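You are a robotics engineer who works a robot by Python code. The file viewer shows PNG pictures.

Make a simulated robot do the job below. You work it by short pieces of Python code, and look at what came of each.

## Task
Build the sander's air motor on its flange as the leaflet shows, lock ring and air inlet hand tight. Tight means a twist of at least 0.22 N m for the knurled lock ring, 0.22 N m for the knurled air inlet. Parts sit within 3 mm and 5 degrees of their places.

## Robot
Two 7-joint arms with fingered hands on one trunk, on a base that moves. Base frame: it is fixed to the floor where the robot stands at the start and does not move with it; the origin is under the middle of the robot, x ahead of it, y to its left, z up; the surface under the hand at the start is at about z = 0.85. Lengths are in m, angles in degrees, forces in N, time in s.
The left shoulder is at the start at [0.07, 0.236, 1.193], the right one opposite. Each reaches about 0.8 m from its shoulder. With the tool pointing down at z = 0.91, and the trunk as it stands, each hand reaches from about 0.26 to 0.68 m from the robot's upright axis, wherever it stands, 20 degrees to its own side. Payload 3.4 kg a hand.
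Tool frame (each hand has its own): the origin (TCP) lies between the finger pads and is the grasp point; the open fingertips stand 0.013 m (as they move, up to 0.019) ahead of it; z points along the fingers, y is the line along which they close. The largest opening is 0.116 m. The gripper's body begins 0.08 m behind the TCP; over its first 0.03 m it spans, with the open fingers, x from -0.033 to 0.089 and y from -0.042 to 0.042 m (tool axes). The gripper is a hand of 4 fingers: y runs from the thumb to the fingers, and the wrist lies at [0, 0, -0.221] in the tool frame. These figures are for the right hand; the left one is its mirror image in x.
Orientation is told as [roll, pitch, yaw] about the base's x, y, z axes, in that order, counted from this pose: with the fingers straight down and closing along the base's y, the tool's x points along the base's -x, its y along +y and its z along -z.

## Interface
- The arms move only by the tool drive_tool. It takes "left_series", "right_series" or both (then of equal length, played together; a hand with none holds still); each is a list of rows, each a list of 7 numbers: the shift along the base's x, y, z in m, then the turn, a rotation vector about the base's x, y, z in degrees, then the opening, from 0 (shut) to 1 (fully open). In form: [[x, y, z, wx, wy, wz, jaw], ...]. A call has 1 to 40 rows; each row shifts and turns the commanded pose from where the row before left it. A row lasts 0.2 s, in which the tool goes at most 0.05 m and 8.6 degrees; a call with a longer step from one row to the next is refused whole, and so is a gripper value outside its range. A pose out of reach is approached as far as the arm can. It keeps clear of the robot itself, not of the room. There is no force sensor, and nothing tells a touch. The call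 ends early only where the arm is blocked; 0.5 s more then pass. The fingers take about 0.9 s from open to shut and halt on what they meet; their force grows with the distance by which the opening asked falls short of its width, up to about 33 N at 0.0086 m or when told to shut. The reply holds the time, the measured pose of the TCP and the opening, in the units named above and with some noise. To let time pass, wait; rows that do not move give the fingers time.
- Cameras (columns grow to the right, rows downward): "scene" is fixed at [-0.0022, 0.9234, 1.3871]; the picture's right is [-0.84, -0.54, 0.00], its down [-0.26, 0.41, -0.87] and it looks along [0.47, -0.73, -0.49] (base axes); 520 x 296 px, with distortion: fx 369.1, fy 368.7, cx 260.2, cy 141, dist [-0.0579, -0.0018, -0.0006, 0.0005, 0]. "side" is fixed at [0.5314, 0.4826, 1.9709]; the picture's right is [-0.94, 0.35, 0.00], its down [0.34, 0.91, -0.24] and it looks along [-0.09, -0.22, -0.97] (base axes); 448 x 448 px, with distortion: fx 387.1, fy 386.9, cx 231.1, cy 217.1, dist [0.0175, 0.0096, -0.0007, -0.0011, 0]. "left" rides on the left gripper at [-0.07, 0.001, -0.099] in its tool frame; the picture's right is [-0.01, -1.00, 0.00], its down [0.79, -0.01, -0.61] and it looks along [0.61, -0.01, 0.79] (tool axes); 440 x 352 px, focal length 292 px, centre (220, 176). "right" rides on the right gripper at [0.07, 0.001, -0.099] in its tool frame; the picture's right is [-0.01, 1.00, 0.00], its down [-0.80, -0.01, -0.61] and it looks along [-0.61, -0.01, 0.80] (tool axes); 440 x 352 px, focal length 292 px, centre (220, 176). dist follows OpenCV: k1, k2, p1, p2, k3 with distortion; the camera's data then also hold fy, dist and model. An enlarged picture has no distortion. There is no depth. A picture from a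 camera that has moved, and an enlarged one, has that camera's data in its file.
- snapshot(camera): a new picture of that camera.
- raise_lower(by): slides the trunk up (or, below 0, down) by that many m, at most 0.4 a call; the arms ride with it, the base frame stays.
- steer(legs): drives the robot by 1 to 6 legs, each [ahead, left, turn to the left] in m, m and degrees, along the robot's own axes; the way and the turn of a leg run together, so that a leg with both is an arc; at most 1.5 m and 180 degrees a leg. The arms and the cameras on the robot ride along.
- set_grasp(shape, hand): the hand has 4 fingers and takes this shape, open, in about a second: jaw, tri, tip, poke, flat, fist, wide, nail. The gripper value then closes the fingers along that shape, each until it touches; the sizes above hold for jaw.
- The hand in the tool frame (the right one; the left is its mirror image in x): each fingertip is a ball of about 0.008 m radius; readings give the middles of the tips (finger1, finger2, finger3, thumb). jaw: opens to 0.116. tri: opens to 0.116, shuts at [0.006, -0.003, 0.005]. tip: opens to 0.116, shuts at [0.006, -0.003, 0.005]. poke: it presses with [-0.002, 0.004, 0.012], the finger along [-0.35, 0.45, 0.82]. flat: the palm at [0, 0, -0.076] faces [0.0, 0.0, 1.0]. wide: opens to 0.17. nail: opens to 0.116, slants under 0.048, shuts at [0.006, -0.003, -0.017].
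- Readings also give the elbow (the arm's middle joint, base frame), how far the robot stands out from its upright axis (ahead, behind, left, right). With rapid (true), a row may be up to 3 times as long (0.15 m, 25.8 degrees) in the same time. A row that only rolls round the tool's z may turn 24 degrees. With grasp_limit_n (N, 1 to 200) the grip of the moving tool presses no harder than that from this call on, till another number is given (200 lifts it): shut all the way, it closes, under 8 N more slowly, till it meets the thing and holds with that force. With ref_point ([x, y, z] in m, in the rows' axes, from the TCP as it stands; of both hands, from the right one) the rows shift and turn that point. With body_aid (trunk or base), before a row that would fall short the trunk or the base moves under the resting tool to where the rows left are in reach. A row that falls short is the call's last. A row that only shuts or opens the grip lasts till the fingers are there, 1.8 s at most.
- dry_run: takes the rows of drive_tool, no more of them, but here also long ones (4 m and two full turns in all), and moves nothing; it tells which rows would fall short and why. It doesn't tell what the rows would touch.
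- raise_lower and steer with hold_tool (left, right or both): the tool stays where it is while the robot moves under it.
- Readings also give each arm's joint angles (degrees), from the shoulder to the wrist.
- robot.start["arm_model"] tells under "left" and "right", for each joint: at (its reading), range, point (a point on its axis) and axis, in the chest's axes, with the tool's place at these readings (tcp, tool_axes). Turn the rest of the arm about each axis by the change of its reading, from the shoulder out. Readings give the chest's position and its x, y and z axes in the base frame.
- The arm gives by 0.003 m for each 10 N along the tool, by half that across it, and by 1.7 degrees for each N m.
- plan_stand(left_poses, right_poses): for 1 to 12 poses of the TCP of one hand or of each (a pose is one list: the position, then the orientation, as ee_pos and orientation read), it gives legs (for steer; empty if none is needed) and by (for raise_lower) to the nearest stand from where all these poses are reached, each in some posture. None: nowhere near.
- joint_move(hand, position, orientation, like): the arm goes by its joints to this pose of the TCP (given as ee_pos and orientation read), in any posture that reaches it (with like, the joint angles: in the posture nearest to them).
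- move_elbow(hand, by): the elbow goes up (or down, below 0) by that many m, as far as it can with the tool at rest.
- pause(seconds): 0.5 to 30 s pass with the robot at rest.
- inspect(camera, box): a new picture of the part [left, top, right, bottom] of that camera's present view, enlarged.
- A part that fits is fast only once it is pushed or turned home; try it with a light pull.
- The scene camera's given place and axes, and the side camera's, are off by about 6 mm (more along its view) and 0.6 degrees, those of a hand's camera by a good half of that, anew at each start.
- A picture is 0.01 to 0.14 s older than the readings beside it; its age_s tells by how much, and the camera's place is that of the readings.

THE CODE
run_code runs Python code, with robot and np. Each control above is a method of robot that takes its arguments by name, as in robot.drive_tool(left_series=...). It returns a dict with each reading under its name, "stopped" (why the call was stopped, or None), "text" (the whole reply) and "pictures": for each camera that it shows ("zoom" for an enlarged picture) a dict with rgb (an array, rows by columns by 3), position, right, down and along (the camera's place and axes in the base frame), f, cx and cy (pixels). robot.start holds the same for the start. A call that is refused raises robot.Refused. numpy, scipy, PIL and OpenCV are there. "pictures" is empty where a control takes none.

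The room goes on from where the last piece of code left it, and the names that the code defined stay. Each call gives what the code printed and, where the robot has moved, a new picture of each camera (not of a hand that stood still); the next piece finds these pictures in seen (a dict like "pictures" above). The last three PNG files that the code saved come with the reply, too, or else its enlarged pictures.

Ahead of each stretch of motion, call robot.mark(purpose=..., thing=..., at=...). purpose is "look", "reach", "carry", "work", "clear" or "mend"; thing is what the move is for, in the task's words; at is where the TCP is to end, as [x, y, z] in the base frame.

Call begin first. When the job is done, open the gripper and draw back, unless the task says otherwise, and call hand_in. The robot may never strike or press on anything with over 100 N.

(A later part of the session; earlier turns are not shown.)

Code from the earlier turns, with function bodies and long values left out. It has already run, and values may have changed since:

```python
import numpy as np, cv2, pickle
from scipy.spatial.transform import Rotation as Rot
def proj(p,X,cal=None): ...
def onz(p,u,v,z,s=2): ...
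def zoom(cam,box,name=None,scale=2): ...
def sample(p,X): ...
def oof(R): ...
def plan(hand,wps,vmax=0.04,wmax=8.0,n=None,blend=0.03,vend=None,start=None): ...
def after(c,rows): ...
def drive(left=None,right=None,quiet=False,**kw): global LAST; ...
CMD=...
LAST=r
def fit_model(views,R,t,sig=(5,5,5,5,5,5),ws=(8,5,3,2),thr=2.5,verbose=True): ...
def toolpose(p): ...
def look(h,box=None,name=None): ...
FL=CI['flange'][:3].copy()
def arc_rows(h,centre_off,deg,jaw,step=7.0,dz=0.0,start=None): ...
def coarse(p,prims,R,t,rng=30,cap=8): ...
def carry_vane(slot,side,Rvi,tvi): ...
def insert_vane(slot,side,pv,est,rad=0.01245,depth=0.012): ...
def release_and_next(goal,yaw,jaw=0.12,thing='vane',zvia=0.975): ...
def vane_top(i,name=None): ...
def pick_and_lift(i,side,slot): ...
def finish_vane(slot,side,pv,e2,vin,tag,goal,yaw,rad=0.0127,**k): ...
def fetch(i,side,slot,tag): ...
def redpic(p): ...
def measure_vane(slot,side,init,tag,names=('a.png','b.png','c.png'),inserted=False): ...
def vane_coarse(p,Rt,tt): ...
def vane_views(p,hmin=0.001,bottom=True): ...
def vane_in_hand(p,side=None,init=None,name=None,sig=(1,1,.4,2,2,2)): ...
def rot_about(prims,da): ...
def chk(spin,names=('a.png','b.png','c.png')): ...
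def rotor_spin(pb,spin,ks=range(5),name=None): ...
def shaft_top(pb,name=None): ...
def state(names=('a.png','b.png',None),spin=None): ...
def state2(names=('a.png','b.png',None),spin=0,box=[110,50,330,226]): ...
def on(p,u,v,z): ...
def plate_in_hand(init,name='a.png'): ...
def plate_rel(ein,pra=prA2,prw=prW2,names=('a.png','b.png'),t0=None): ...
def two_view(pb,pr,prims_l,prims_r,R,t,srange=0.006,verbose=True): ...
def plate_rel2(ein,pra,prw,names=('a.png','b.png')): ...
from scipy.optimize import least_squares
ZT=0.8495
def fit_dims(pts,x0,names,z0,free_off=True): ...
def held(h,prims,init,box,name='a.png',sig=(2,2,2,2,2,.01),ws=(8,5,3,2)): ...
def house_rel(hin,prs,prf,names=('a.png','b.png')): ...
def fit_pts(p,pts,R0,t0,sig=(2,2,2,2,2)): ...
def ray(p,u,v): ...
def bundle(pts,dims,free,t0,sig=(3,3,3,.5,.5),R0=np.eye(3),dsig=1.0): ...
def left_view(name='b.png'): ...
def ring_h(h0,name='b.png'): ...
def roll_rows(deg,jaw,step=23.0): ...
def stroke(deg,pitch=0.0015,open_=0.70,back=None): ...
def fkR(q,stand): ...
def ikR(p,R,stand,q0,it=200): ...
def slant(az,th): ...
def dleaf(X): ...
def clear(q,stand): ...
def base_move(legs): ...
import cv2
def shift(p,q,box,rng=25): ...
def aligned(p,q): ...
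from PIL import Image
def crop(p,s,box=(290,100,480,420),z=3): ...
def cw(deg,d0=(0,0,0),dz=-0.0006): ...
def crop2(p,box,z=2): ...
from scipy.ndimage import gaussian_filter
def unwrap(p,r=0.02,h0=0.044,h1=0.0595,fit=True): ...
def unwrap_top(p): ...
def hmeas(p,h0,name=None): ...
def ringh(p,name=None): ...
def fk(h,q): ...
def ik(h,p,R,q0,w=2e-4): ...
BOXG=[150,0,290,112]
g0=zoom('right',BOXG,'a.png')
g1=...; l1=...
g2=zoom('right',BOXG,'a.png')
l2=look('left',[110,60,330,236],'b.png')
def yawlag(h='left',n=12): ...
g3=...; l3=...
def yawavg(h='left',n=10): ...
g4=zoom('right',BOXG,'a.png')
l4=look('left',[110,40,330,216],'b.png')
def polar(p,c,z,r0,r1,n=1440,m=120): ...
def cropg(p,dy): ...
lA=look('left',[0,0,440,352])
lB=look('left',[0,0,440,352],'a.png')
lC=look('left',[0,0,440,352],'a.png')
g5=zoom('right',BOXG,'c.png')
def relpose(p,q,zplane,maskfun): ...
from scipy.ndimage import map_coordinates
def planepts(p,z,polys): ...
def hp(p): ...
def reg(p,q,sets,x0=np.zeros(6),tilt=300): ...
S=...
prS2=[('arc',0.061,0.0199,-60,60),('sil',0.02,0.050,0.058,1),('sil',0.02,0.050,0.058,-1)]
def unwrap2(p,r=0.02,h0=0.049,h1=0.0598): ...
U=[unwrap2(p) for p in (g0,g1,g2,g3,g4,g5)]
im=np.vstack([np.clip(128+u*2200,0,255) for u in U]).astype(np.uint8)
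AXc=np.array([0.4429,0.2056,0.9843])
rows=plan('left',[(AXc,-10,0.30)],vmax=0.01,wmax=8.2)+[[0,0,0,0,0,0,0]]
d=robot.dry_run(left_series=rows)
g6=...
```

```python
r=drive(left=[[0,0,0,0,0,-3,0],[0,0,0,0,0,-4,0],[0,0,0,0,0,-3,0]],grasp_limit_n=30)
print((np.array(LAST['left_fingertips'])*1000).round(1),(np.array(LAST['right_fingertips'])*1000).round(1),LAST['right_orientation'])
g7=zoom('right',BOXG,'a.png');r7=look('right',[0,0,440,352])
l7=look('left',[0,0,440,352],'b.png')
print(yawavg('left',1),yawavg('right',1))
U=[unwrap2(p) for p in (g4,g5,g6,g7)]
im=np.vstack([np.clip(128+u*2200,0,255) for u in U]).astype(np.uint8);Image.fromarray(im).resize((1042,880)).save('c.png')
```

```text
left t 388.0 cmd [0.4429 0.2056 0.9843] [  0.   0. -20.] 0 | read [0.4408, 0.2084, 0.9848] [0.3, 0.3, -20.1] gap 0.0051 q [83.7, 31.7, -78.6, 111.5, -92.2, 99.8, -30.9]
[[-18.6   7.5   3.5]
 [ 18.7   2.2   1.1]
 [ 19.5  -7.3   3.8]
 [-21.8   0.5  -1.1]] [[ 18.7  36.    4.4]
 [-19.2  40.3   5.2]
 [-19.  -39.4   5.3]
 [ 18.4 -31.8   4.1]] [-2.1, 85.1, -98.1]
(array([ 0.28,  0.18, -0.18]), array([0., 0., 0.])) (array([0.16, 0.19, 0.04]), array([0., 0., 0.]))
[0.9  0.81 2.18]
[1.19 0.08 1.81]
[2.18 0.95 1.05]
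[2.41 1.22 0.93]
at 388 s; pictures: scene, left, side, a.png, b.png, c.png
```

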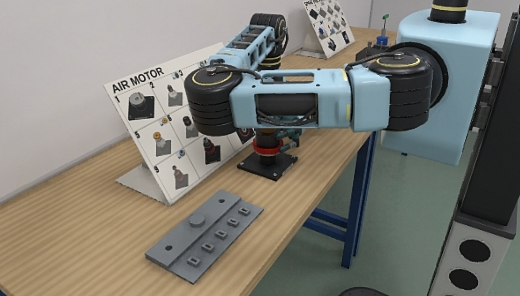

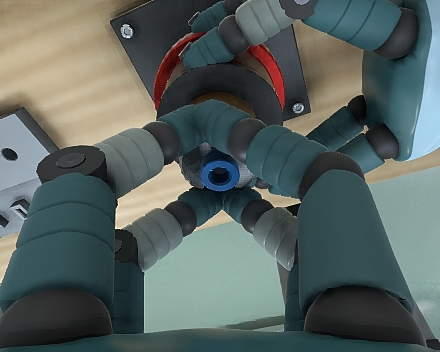

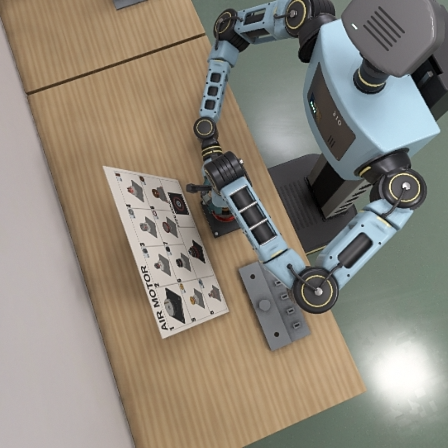

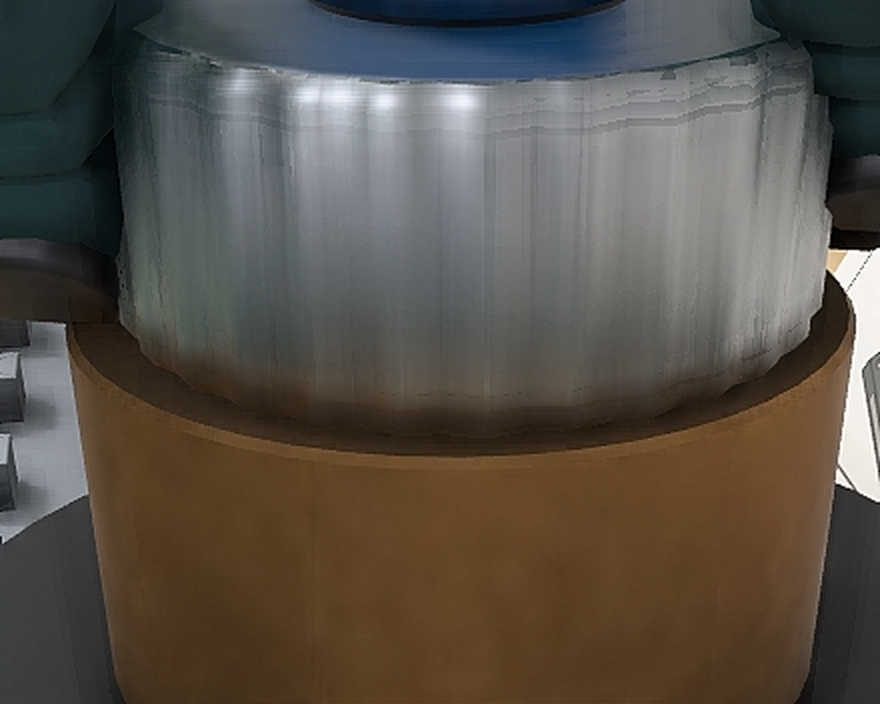

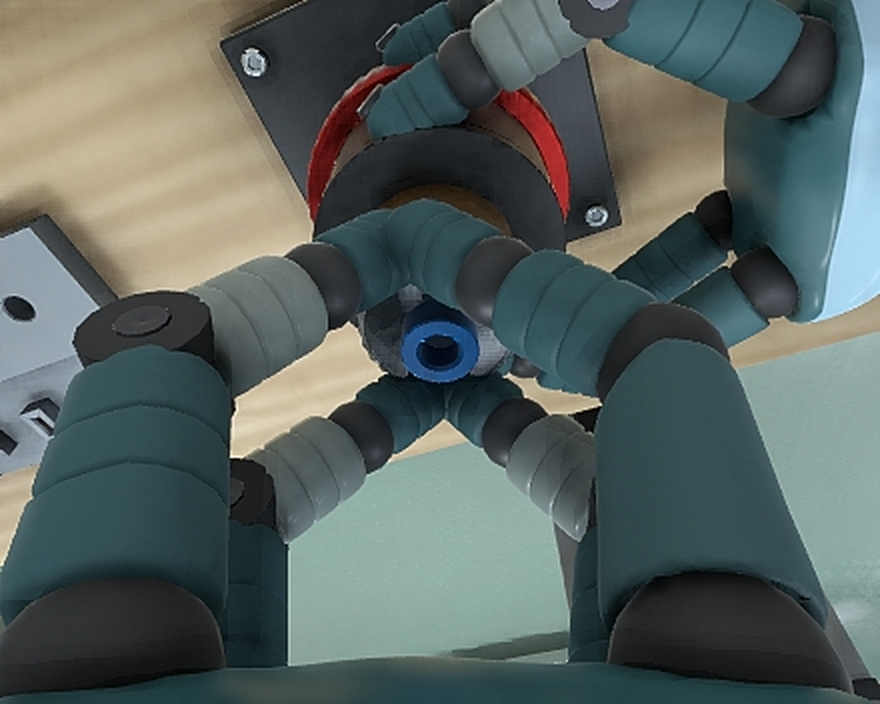

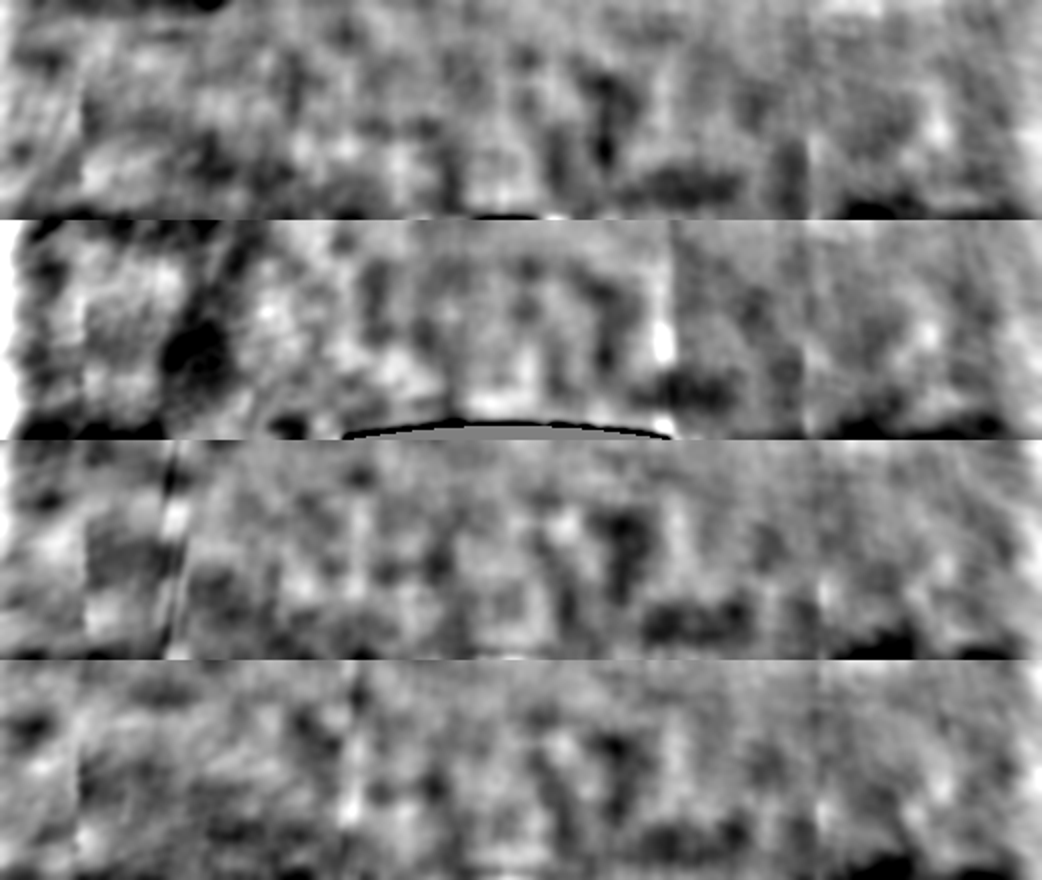

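```python
prK=[('arc',0.014,0.0155,-45,45),('arc',0.014,0.00796,-60,60)]
def knurl(p,fitc=True):
    p.pop('dpose',None)
    # centre from the blue boss foot, at the height of the knurl's top
    z=FL[2]+0.0616+0.014
    t1=coarse(p,prK,np.eye(3),FL+[0.001,0,0.0616],rng=30)
    R,t=fit_model([(p,prK)],np.eye(3),t1,sig=(2,.2,2,.02,.02,.01),ws=(4,2,1.5),verbose=False)
    a=np.radians(264+np.linspace(-70,70,561));hh=np.r_[np.linspace(0.0145,0.010,45),np.linspace(0.003,-0.002,50)];A,H=np.meshgrid(a,hh)
    X=np.stack([t[0]+0.0172*np.cos(A),t[1]+0.0172*np.sin(A),t[2]+H],-1)
    print(((t-FL)*1000).round(2))
    return sample(p,X)
K=[knurl(p) for p in (g2,g3,g4,g5,g6,g7)]
im=np.vstack(K);im=np.clip((im/255.)**0.7*300,0,255).astype(np.uint8);im=np.array(Image.fromarray(im).resize((1683,1425),Image.BICUBIC));im[:,::120,1]=220
Image.fromarray(im).save('a.png')
```

```text
[ 1.6   1.51 63.4 ]
[ 1.46  0.91 62.66]
[ 2.26  1.05 62.72]
[ 2.46  0.93 62.58]
[ 3.64 -0.01 61.79]
[ 3.46  0.12 61.87]
at 388 s; pictures: a.png
```

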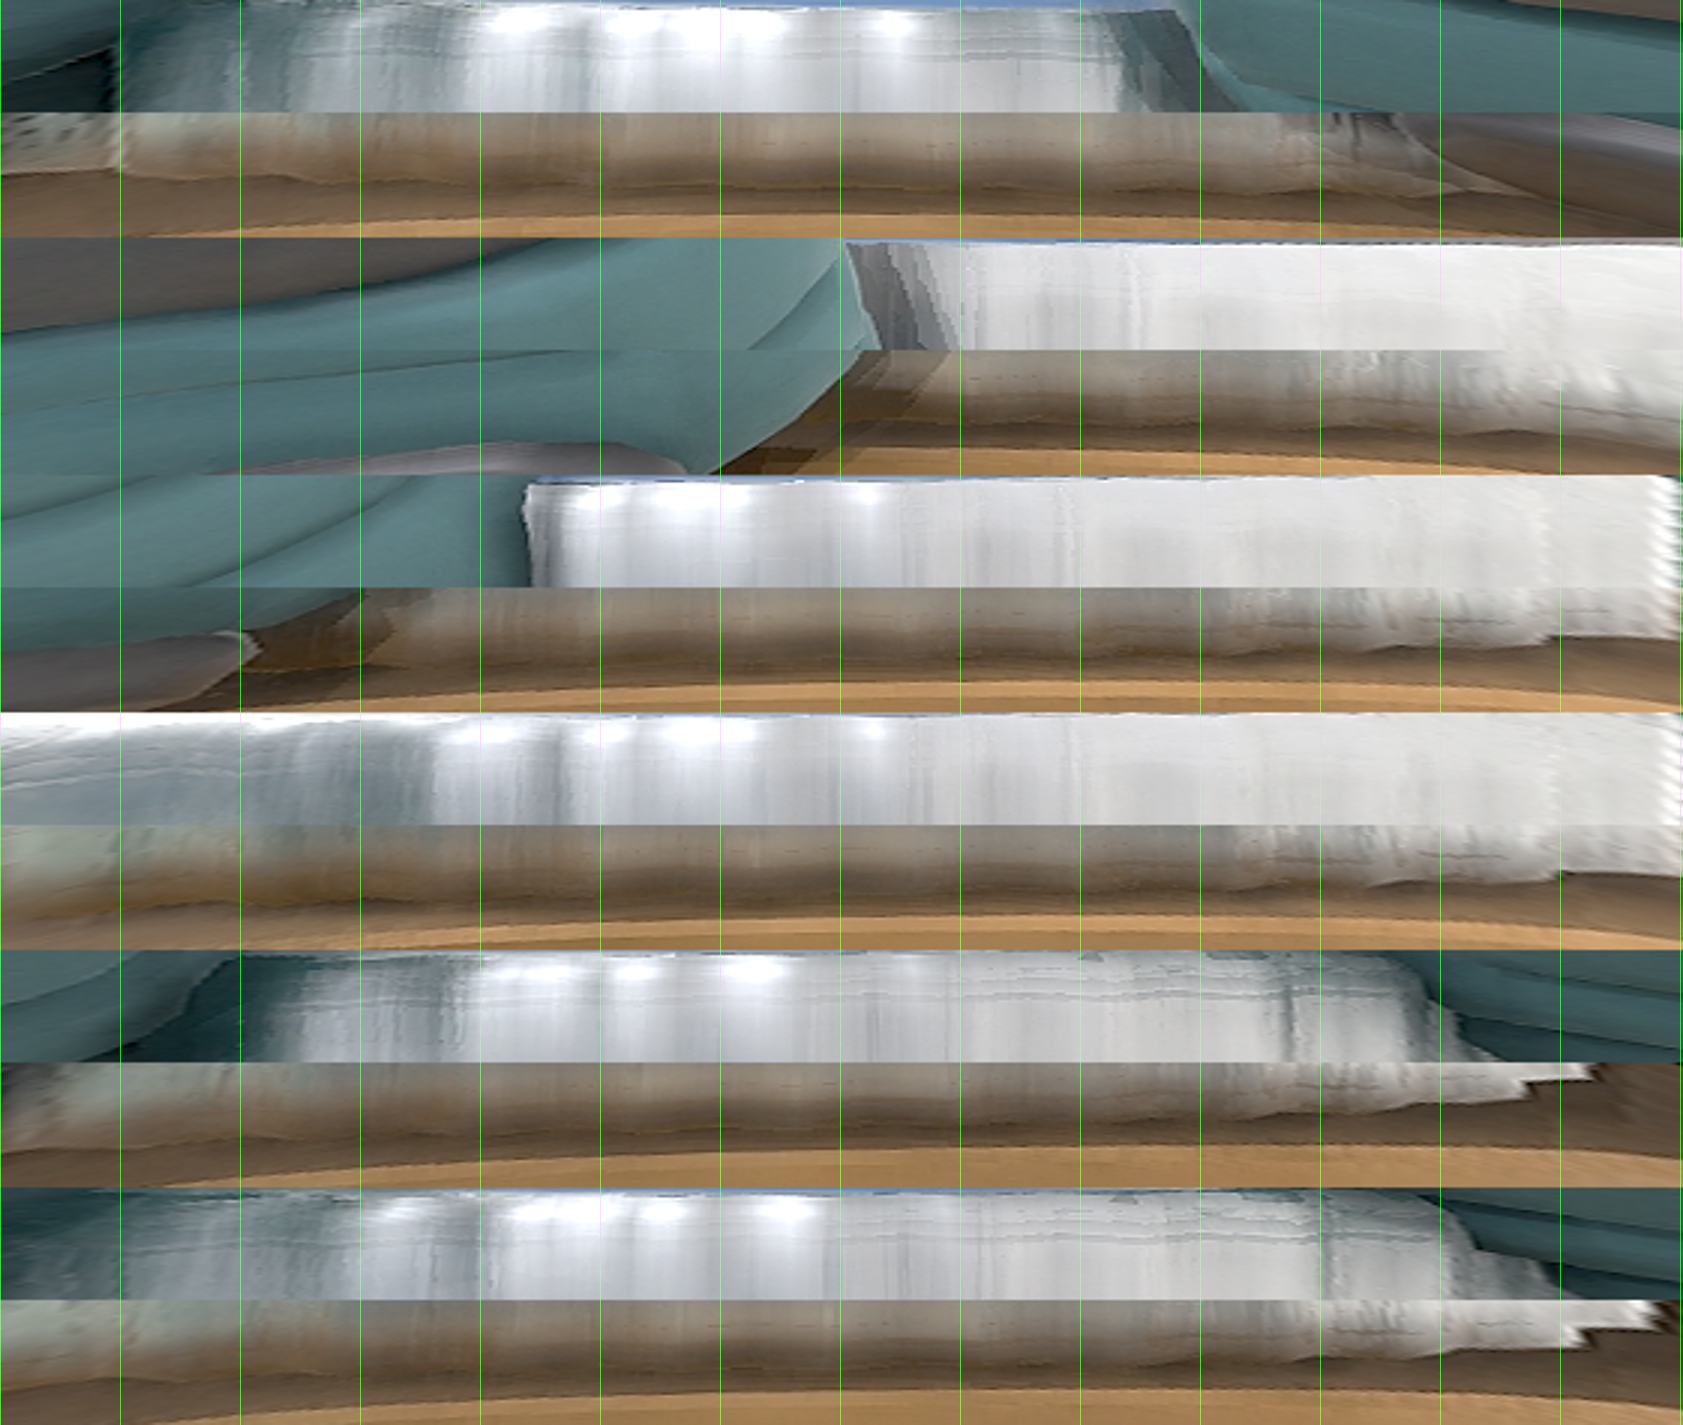

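```python
Rl=CMD['left']['R'];sh=Rl@np.array([0.0187,0,0])
rows=[[0,0,0,0,0,0,0.40],[float(sh[0]*.25),float(sh[1]*.25),-0.0003,0,0,0,0.40],[float(sh[0]*.5),float(sh[1]*.5),-0.0005,0,0,0,0.40],[float(sh[0]*.25),float(sh[1]*.25),-0.0002,0,0,0,0.36],[0,0,0,0,0,0,0]]
robot.mark(purpose='work',thing='air inlet',at=[float(x) for x in after(CMD['left'],rows)['p']])
r=drive(left=rows,grasp_limit_n=200)
print((np.array(LAST['left_fingertips'])*1000).round(1),(np.array(LAST['right_fingertips'])*1000).round(1),LAST['right_orientation'])
g8=zoom('right',BOXG,'a.png');r8=look('right',[0,0,440,352])
l8=look('left',[0,0,440,352],'b.png');k8=look('left',[150,70,280,174],'c.png')
print(yawavg('left',1),yawavg('right',1))
```

```text
left t 390.8 cmd [0.4253 0.212  0.9833] [  0.   0. -20.] 0 | read [0.425, 0.2108, 0.9841] [0.1, 0.2, -20.0] gap 0.0261 q [83.2, 33.8, -78.3, 115.9, -91.7, 99.7, -28.4]
[[-19.1  22.8   5.7]
 [ 18.7  14.2   4.6]
 [ 19.4 -13.9   4.8]
 [-18.7 -24.9   4. ]] [[ 18.7  36.    4.4]
 [-19.2  40.3   5.2]
 [-19.  -39.4   5.3]
 [ 18.4 -31.8   4.1]] [-2.1, 85.2, -98.0]
(array([0.24, 0.33, 0.  ]), array([0., 0., 0.])) (array([0.16, 0.18, 0.06]), array([0., 0., 0.]))
at 391 s; pictures: scene, left, side, a.png, b.png, c.png
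```

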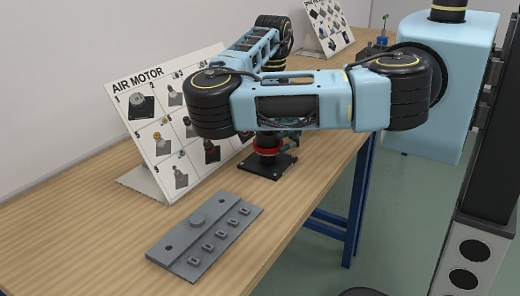

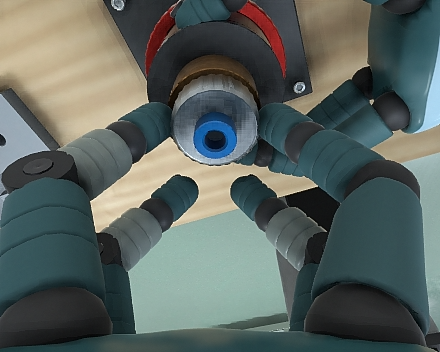

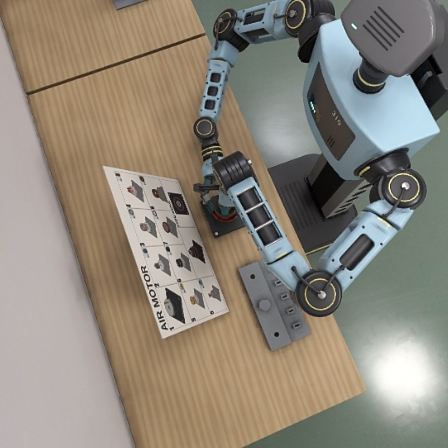

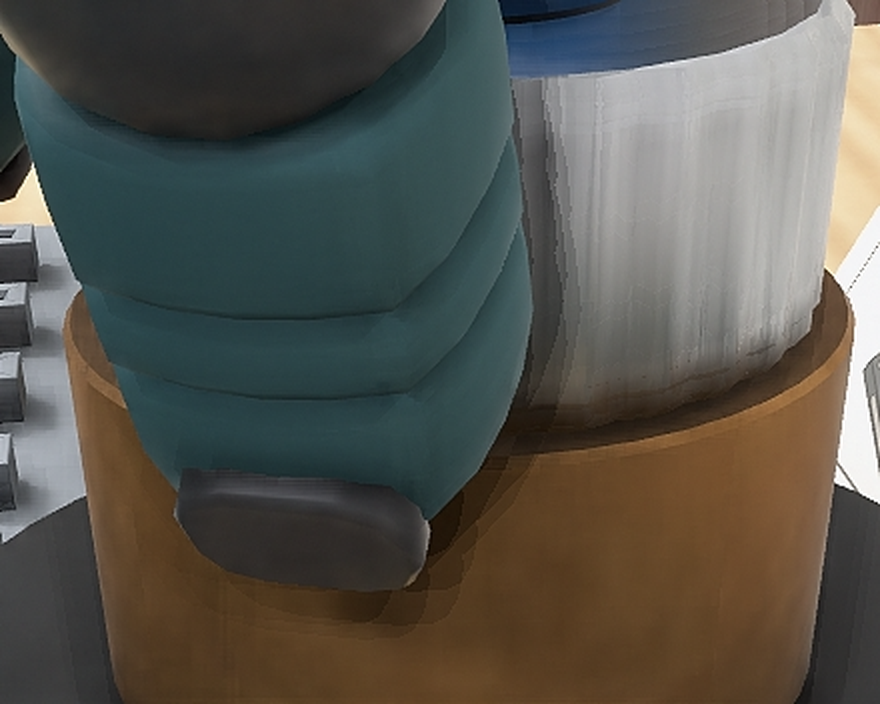

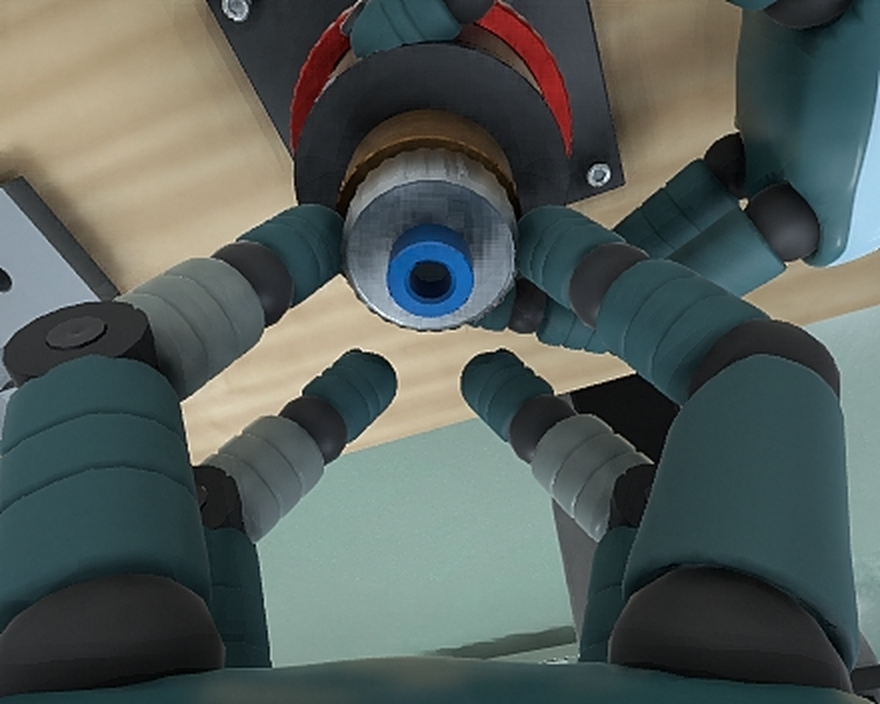

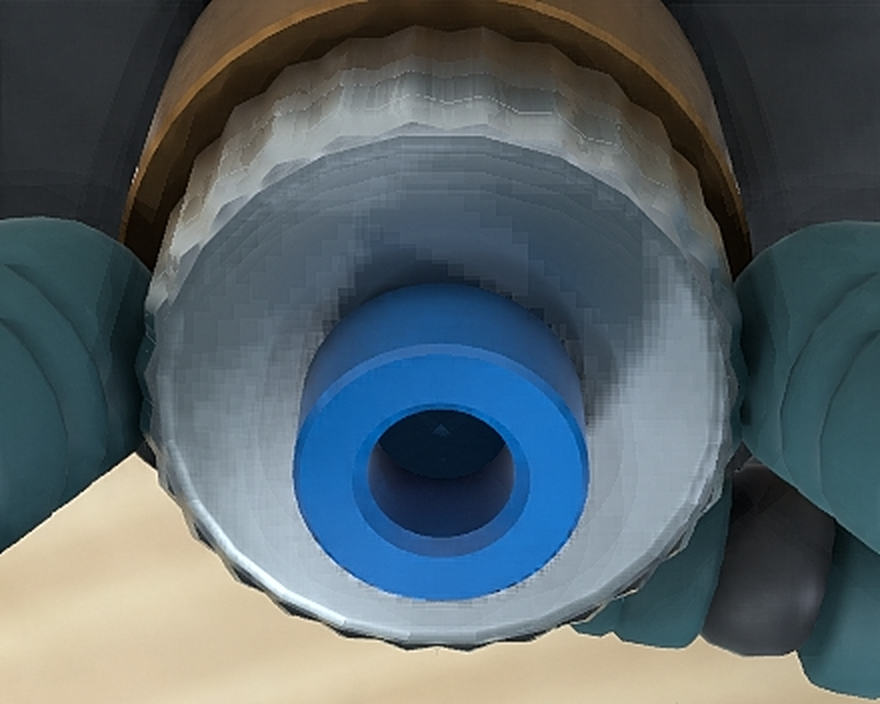

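```python
cin2=np.array([-0.0184,-0.0006,0])
prBL=[('circ',0.0214,0.0049,0,359),('circ',0.0212,0.0080,90,270)]
def phase(p):
    """flute phase in the hand's frame (deg, CCW from above positive), from the far top edge"""
    p.pop('dpose',None);R_,t_=toolpose(p)
    t0=t_+R_@np.array([-0.0184,-0.0006,0.0125])
    t1=coarse(p,prBL,np.eye(3),t0,rng=40)
    R,t=fit_model([(p,prBL)],np.eye(3),t1,sig=(3,3,.3,.05,.05,.01),ws=(4,2,1.5),verbose=False)
    yaw=np.degrees(np.arctan2(R_[1,0],R_[0,0]))
    out=[]
    for a0,h_,w in [(0,0.0129,38),(180,0.0004,38)]:
        rel=a0+np.linspace(-w,w,305);a=np.radians(yaw+rel);rr=np.linspace(0.0158,0.0192,69);A,Rr_=np.meshgrid(a,rr)
        im=sample(p,np.stack([t[0]+Rr_*np.cos(A),t[1]+Rr_*np.sin(A),np.full_like(A,t[2]+h_)],-1)).astype(float)
        g=np.linalg.norm(np.gradient(gaussian_filter(im,(1.5,1.5,0)),axis=0),axis=-1)
        w_=g**3;e=(w_*rr[:,None]).sum(0)/w_.sum(0);e=e-np.polyval(np.polyfit(rel-a0,e,3),rel-a0)
        z=(e*np.exp(1j*28*np.radians(rel))*np.hanning(len(e))).sum();out.append((round(np.degrees(np.angle(z))/28,2),round(abs(z)/len(e)*4000,2)))
    return out
print(phase(k8))
def twist(deg,step=2.0,**kw):
    rows=arc_rows('left',CMD['left']['R']@cin2,-deg,0,step=step)
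    r=drive(left=rows,**kw)
    l=look('left',[0,0,440,352]);k=look('left',[150,70,280,174],'c.png');g=zoom('right',BOXG,'a.png')
    print((np.array(LAST['left_fingertips'])*1000).round(1).tolist(),(np.array(LAST['right_fingertips'])*1000).round(1).tolist(),LAST['right_orientation'])
    print('yaw err',yawavg('left',1)[0],yawavg('right',1)[0],'phase',phase(k))
    return l,k,g
l9,k9,g9=twist(4)
l8.pop('dpose',None)
S8=[planepts(l8,ZT,[[(20,20),(180,20),(260,180),(160,230),(60,150)],[(640,10),(720,10),(720,120),(650,180)],[(400,345),(455,340),(455,410),(400,425)],[(740,280),(870,280),(870,300),(780,320)]]),
    planepts(l8,ZT+0.012,[[(215,5),(270,5),(280,120)],[(590,40),(610,40),(640,200),(580,210)]])]
print(reg(l8,l9,S8,x0=[0.4,1.2,0,0,0,-4]))
```

```text
[(np.float64(4.98), np.float64(0.2)), (np.float64(1.07), np.float64(0.25))]
left t 391.9 cmd [0.4258 0.2132 0.9833] [  0.   0. -24.] 0 | read [0.4251, 0.2129, 0.9836] [0.0, 0.3, -23.9] gap 0.019 q [83.2, 34.1, -78.2, 116.0, -91.6, 99.7, -32.6]
[[-19.2, 17.2, 3.1], [19.4, 3.1, 2.2], [18.5, -2.4, 2.4], [-18.7, -19.0, 3.4]] [[18.7, 36.0, 4.4], [-19.2, 40.3, 5.2], [-19.0, -39.4, 5.3], [18.4, -31.8, 4.1]] [-2.0, 85.1, -98.1]
yaw err [ 0.1   0.26 -0.11] [ 0.14  0.14 -0.04] phase [(np.float64(-5.83), np.float64(0.14)), (np.float64(-6.42), np.float64(0.2))]
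[ 0.629  3.138  0.695 -1.132  0.454 -3.555]
at 392 s; pictures: scene, left, side, c.png, a.png
```

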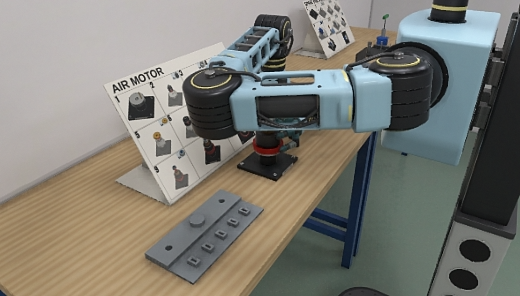

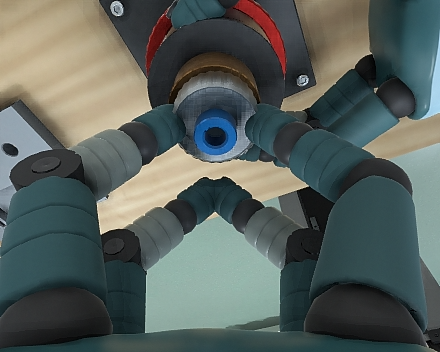

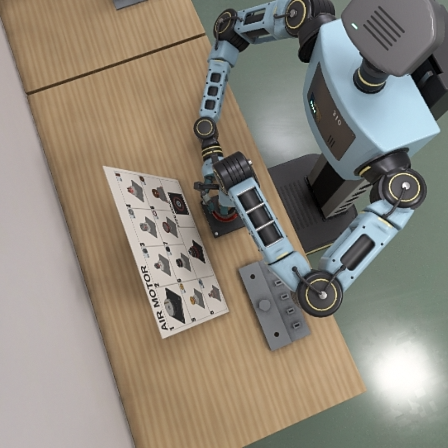

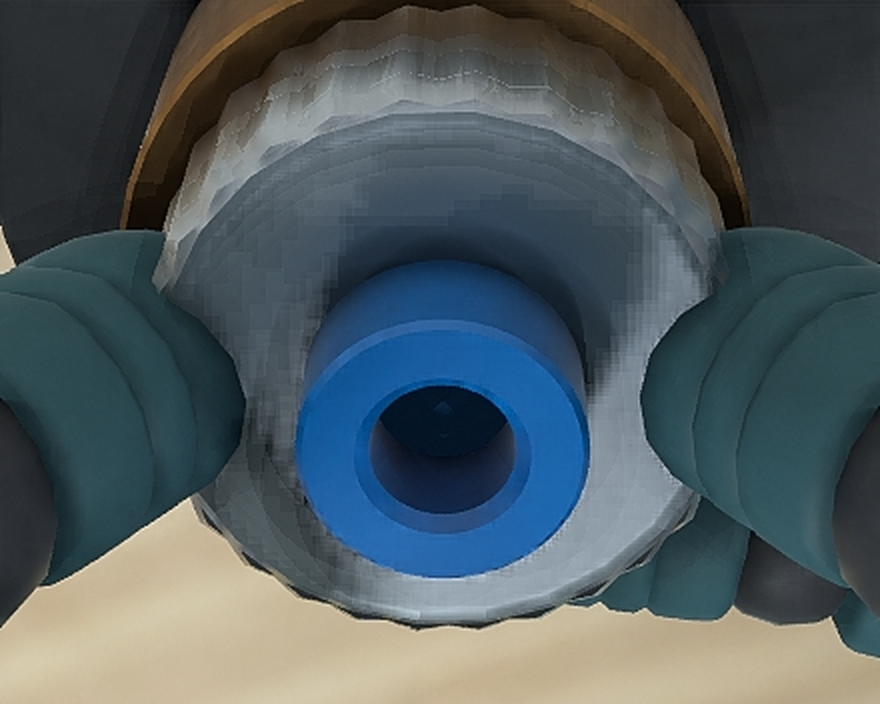

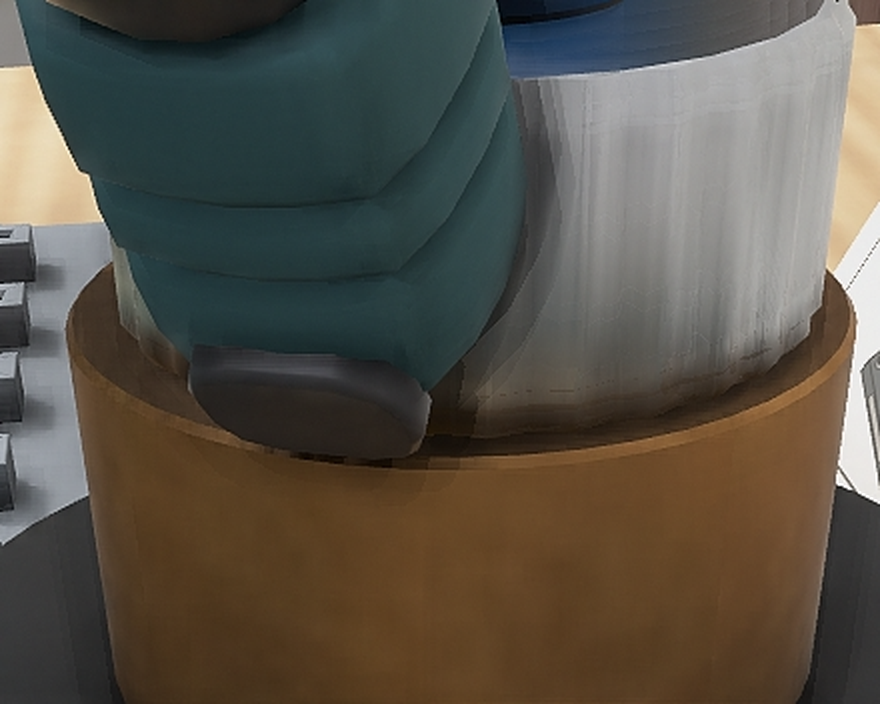

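```python
l10,k10,g10=twist(5,step=2.5)
def regL(p,q,deg):
    p.pop('dpose',None);q.pop('dpose',None)
    a=np.array(p['rgb']).astype(float);wood=(a[...,0]>a[...,2]*1.25)&(a[...,0]>120)
    b=np.array(q['rgb']).astype(float);wood2=(b[...,0]>b[...,2]*1.25)&(b[...,0]>120)
    m=cv2.erode((wood&wood2).astype(np.uint8),np.ones((9,9),np.uint8))>0;m[:6]=0;m[:,:14]=0;m[:,-14:]=0;m[40:110,160:270]=0
    vv,uu=np.nonzero(m);vv=vv[::2];uu=uu[::2];X=np.array([onz(p,(u+.5)*2,(v+.5)*2,ZT) for u,v in zip(uu,vv)])
    Rp,tp=toolpose(p);Rq,tq=toolpose(q);c=FL+[0,0,0.07];Q=Rq@Rp.T;d=tq-(Q@(tp-c)+c)
    x0=np.r_[d*1000,0,0,-deg]
    return reg(p,q,[(X,uu,vv)],x0=x0,tilt=3000),x0.round(2)
print(regL(l9,l10,5));print(regL(l8,l9,4))
```

```text
left t 393.0 cmd [0.4266 0.2146 0.9833] [  0.   0. -29.] 0 | read [0.4257, 0.2139, 0.9847] [0.1, 0.1, -28.7] gap 0.0193 q [83.3, 34.3, -78.2, 116.1, -91.7, 99.7, -37.5]
[[-19.2, 17.2, 3.1], [19.3, -4.1, -1.5], [18.2, -5.6, 3.8], [-19.4, -18.7, 2.4]] [[18.7, 36.0, 4.4], [-19.2, 40.3, 5.2], [-19.0, -39.4, 5.3], [18.4, -31.8, 4.1]] [-2.0, 85.1, -98.1]
yaw err [0.24 0.05 0.21] [ 0.13  0.14 -0.07] phase [(np.float64(-3.65), np.float64(0.17)), (np.float64(-2.09), np.float64(0.07))]
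(array([-4.098, -7.187,  8.401,  0.036, -2.457, -4.403]), array([ 0.71, -0.37, -0.21,  0.  ,  0.  , -5.  ]))
(array([-0.306, -1.44 ,  1.694,  0.172, -0.006, -3.6  ]), array([-0.61,  0.32,  2.  ,  0.  ,  0.  , -4.  ]))
at 393 s; pictures: scene, left, side, c.png, a.png
```

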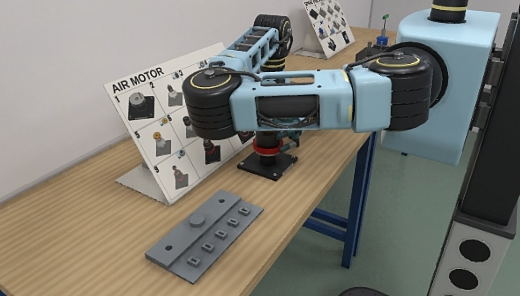

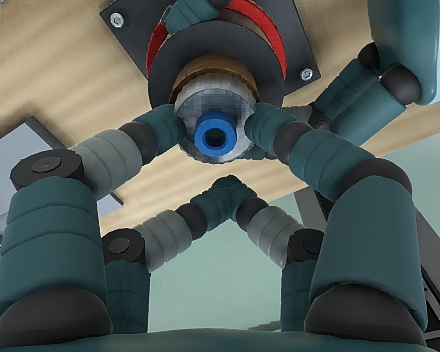

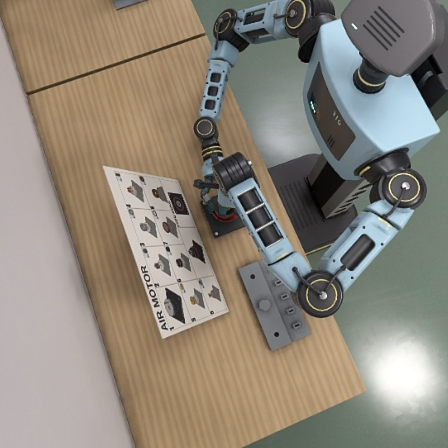

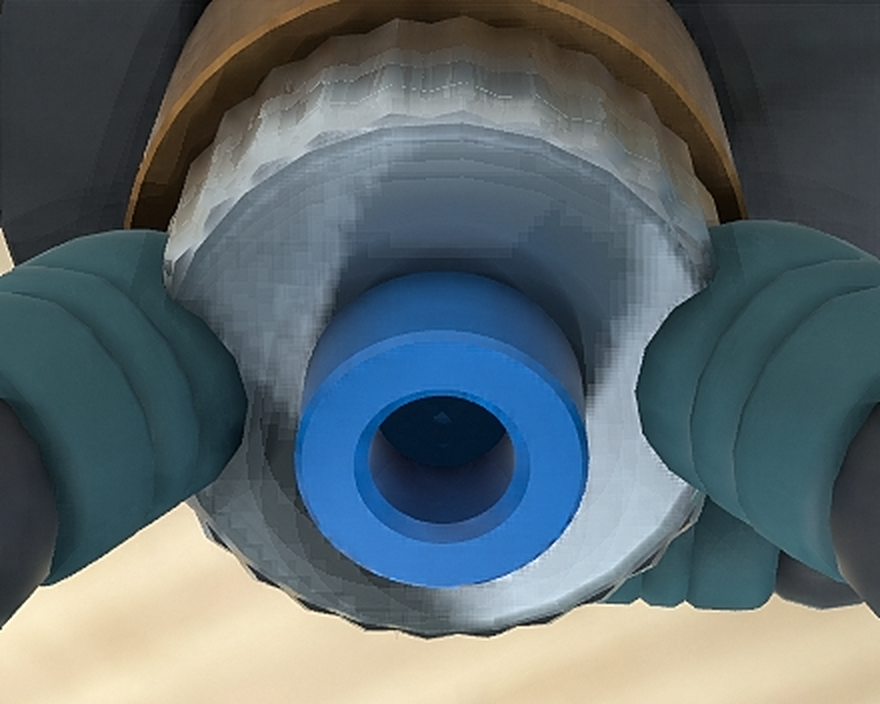

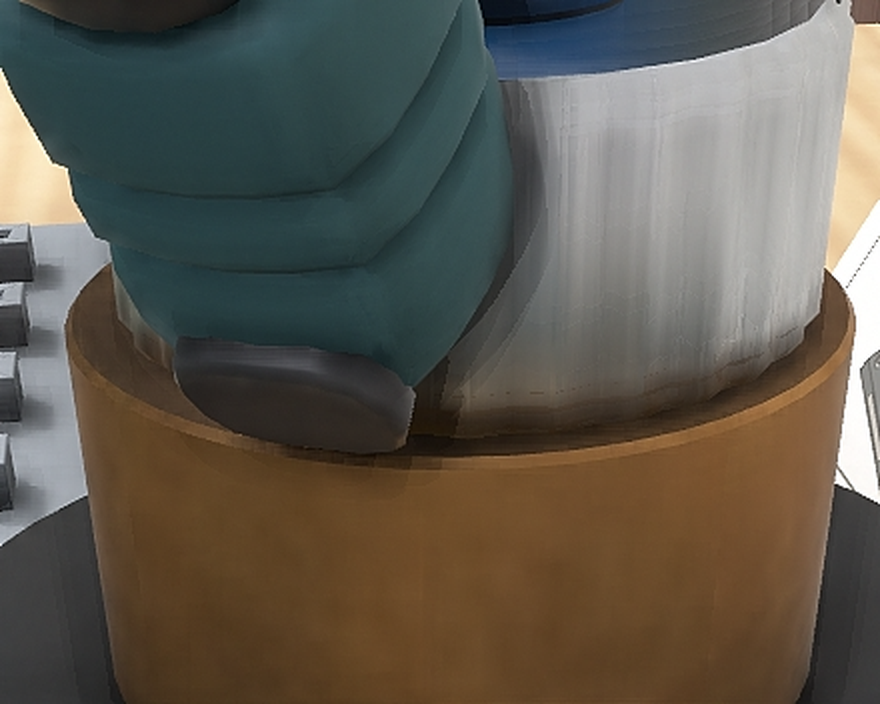

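```python
l11,k11,g11=twist(5,step=2.5)
U=[unwrap2(p) for p in (g8,g9,g10,g11)]
im=np.vstack([np.clip(128+u*2200,0,255) for u in U]).astype(np.uint8);Image.fromarray(im).resize((1042,880)).save('b.png')
```

```text
left t 394.0 cmd [0.4275 0.2159 0.9833] [  0.   0. -34.] 0 | read [0.4272, 0.2154, 0.9843] [0.0, 0.0, -33.8] gap 0.0187 q [83.3, 34.5, -78.2, 116.1, -91.7, 99.7, -42.7]
[[-19.2, 17.2, 3.1], [19.3, -4.1, -1.5], [18.2, -5.6, 3.8], [-19.8, -19.2, 1.6]] [[18.7, 36.0, 4.4], [-19.2, 40.3, 5.2], [-19.0, -39.4, 5.3], [18.4, -31.8, 4.1]] [-1.9, 85.0, -98.3]
yaw err [ 0.09 -0.09  0.25] [ 0.03  0.14 -0.22] phase [(np.float64(-1.37), np.float64(0.16)), (np.float64(-0.73), np.float64(0.25))]
[2.   0.25 1.35]
[1.72 1.3  1.97]
[1.72 1.41 1.91]
[2.62 1.47 1.81]
at 394 s; pictures: scene, left, side, c.png, a.png, b.png
```

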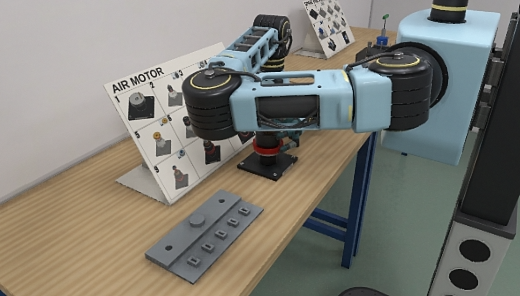

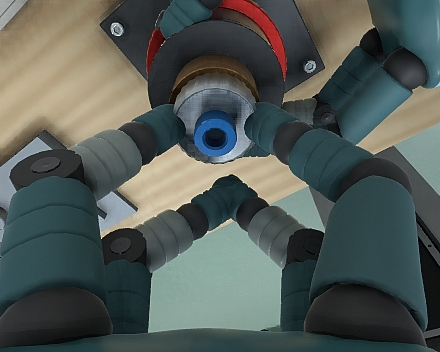

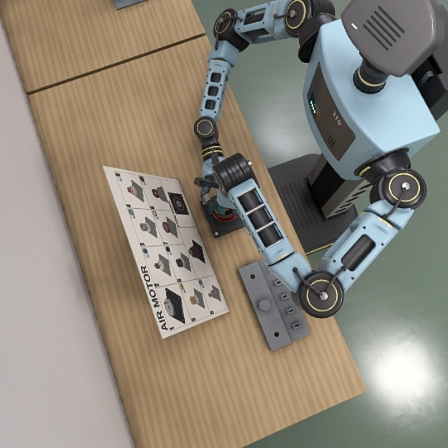

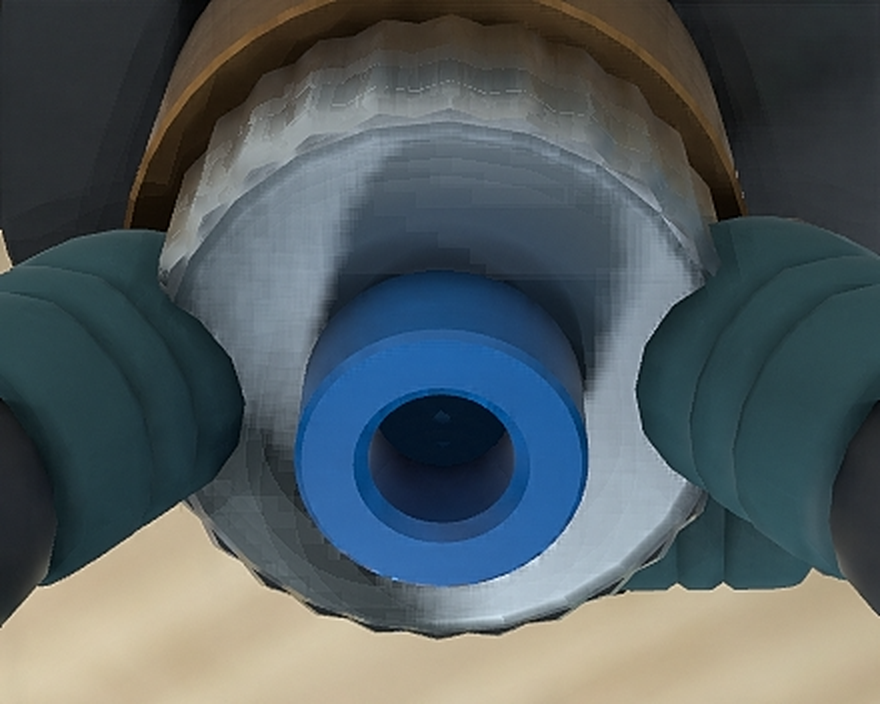

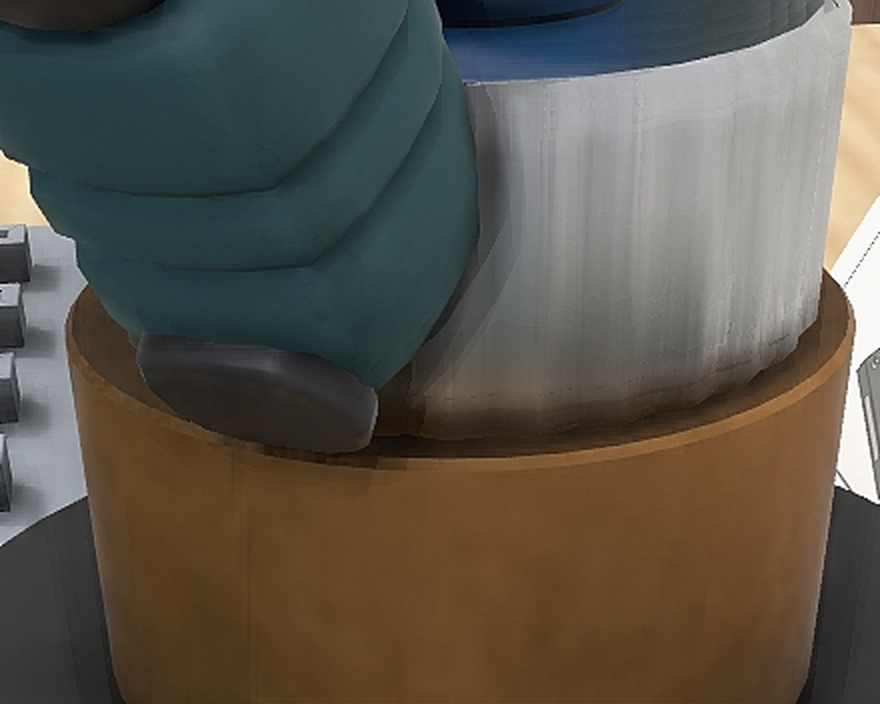

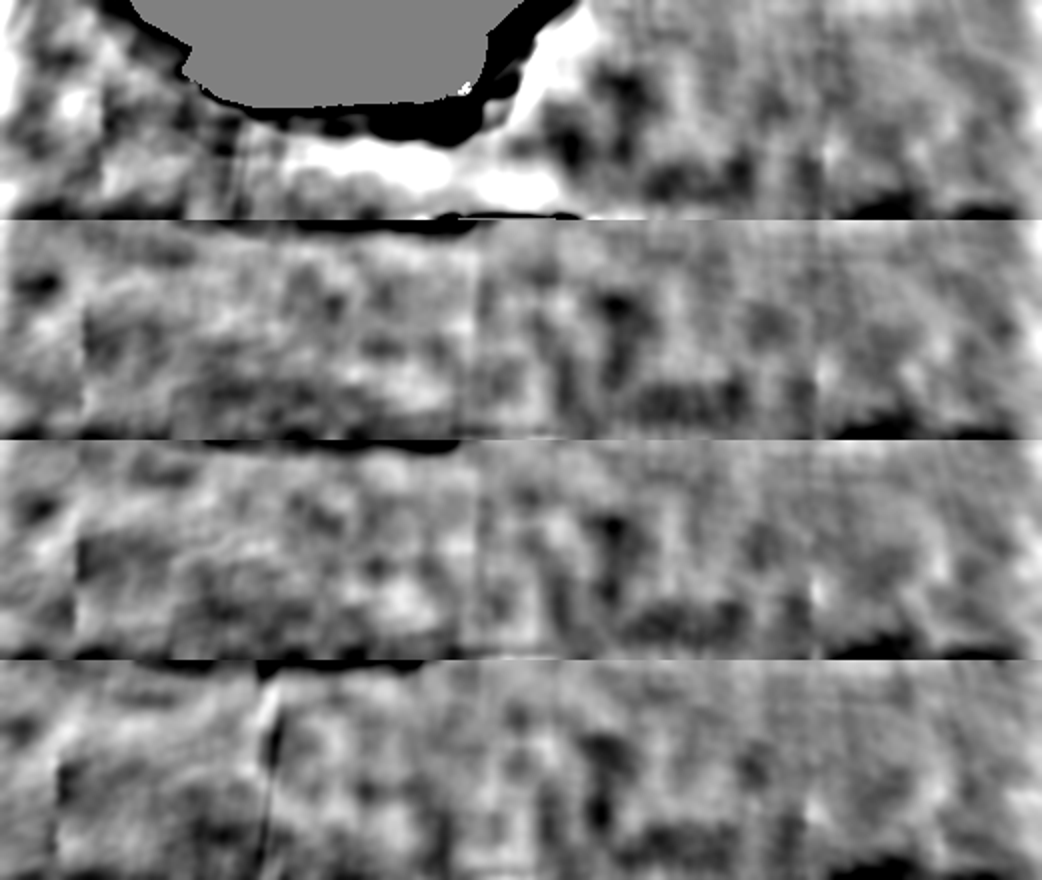

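```python
def woodset(p):
    a=np.array(p['rgb']).astype(float);wood=(a[...,0]>a[...,2]*1.25)&(a[...,0]>120)
    m=cv2.erode(wood.astype(np.uint8),np.ones((7,7),np.uint8))>0;m[:4]=0;m[:,:6]=0;m[:,-6:]=0;m[40:110,160:270]=0
    vv,uu=np.nonzero(m);vv=vv[::2];uu=uu[::2];X=np.array([onz(p,(u+.5)*2,(v+.5)*2,ZT) for u,v in zip(uu,vv)]);return X,uu,vv
l11.pop('dpose',None)
S11=[woodset(l11),planepts(l11,ZT+0.012,[[(195,40),(235,5),(270,60),(280,140),(230,110)],[(590,40),(620,60),(665,150),(590,190)]])]
seq=[]
for dt in (0.5,1.5):
    s=robot.pause(seconds=dt)
    l=look('left',[0,0,440,352]);k=look('left',[150,70,280,174],'c.png');g=zoom('right',BOXG,'a.png');seq.append((l,k,g))
    print(s['time'],s['left_orientation'],s['left_joint angles'][6],yawavg('left',1)[0],yawavg('right',1)[0],phase(k),reg(l11,l,S11,tilt=1000))
    print(shift(k11,k,[330,5,570,70],8),shift(k11,k,[300,590,600,650],8),shift(k11,k,[290,320,600,590],8))
```

```text
394.5 [0.0, -0.1, -33.6] -42.6 [ 0.06 -0.17  0.28] [ 0.02  0.11 -0.22] [(np.float64(-1.51), np.float64(0.17)), (np.float64(-0.81), np.float64(0.25))] [-0.18  -0.067 -0.016  0.019 -0.13  -0.077]
(array([0. , 0.5]), 0.981) (array([0., 1.]), 0.986) (array([0., 1.]), 0.995)
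396.0 [0.0, -0.1, -33.6] -42.6 [ 0.06 -0.17  0.28] [ 0.02  0.11 -0.22] [(np.float64(-1.5), np.float64(0.17)), (np.float64(-0.84), np.float64(0.24))] [-0.193 -0.136 -0.016  0.041 -0.136 -0.083]
(array([0. , 0.5]), 0.98) (array([0., 1.]), 0.987) (array([0., 1.]), 0.996)
at 396 s; pictures: scene, side, c.png, a.png
```

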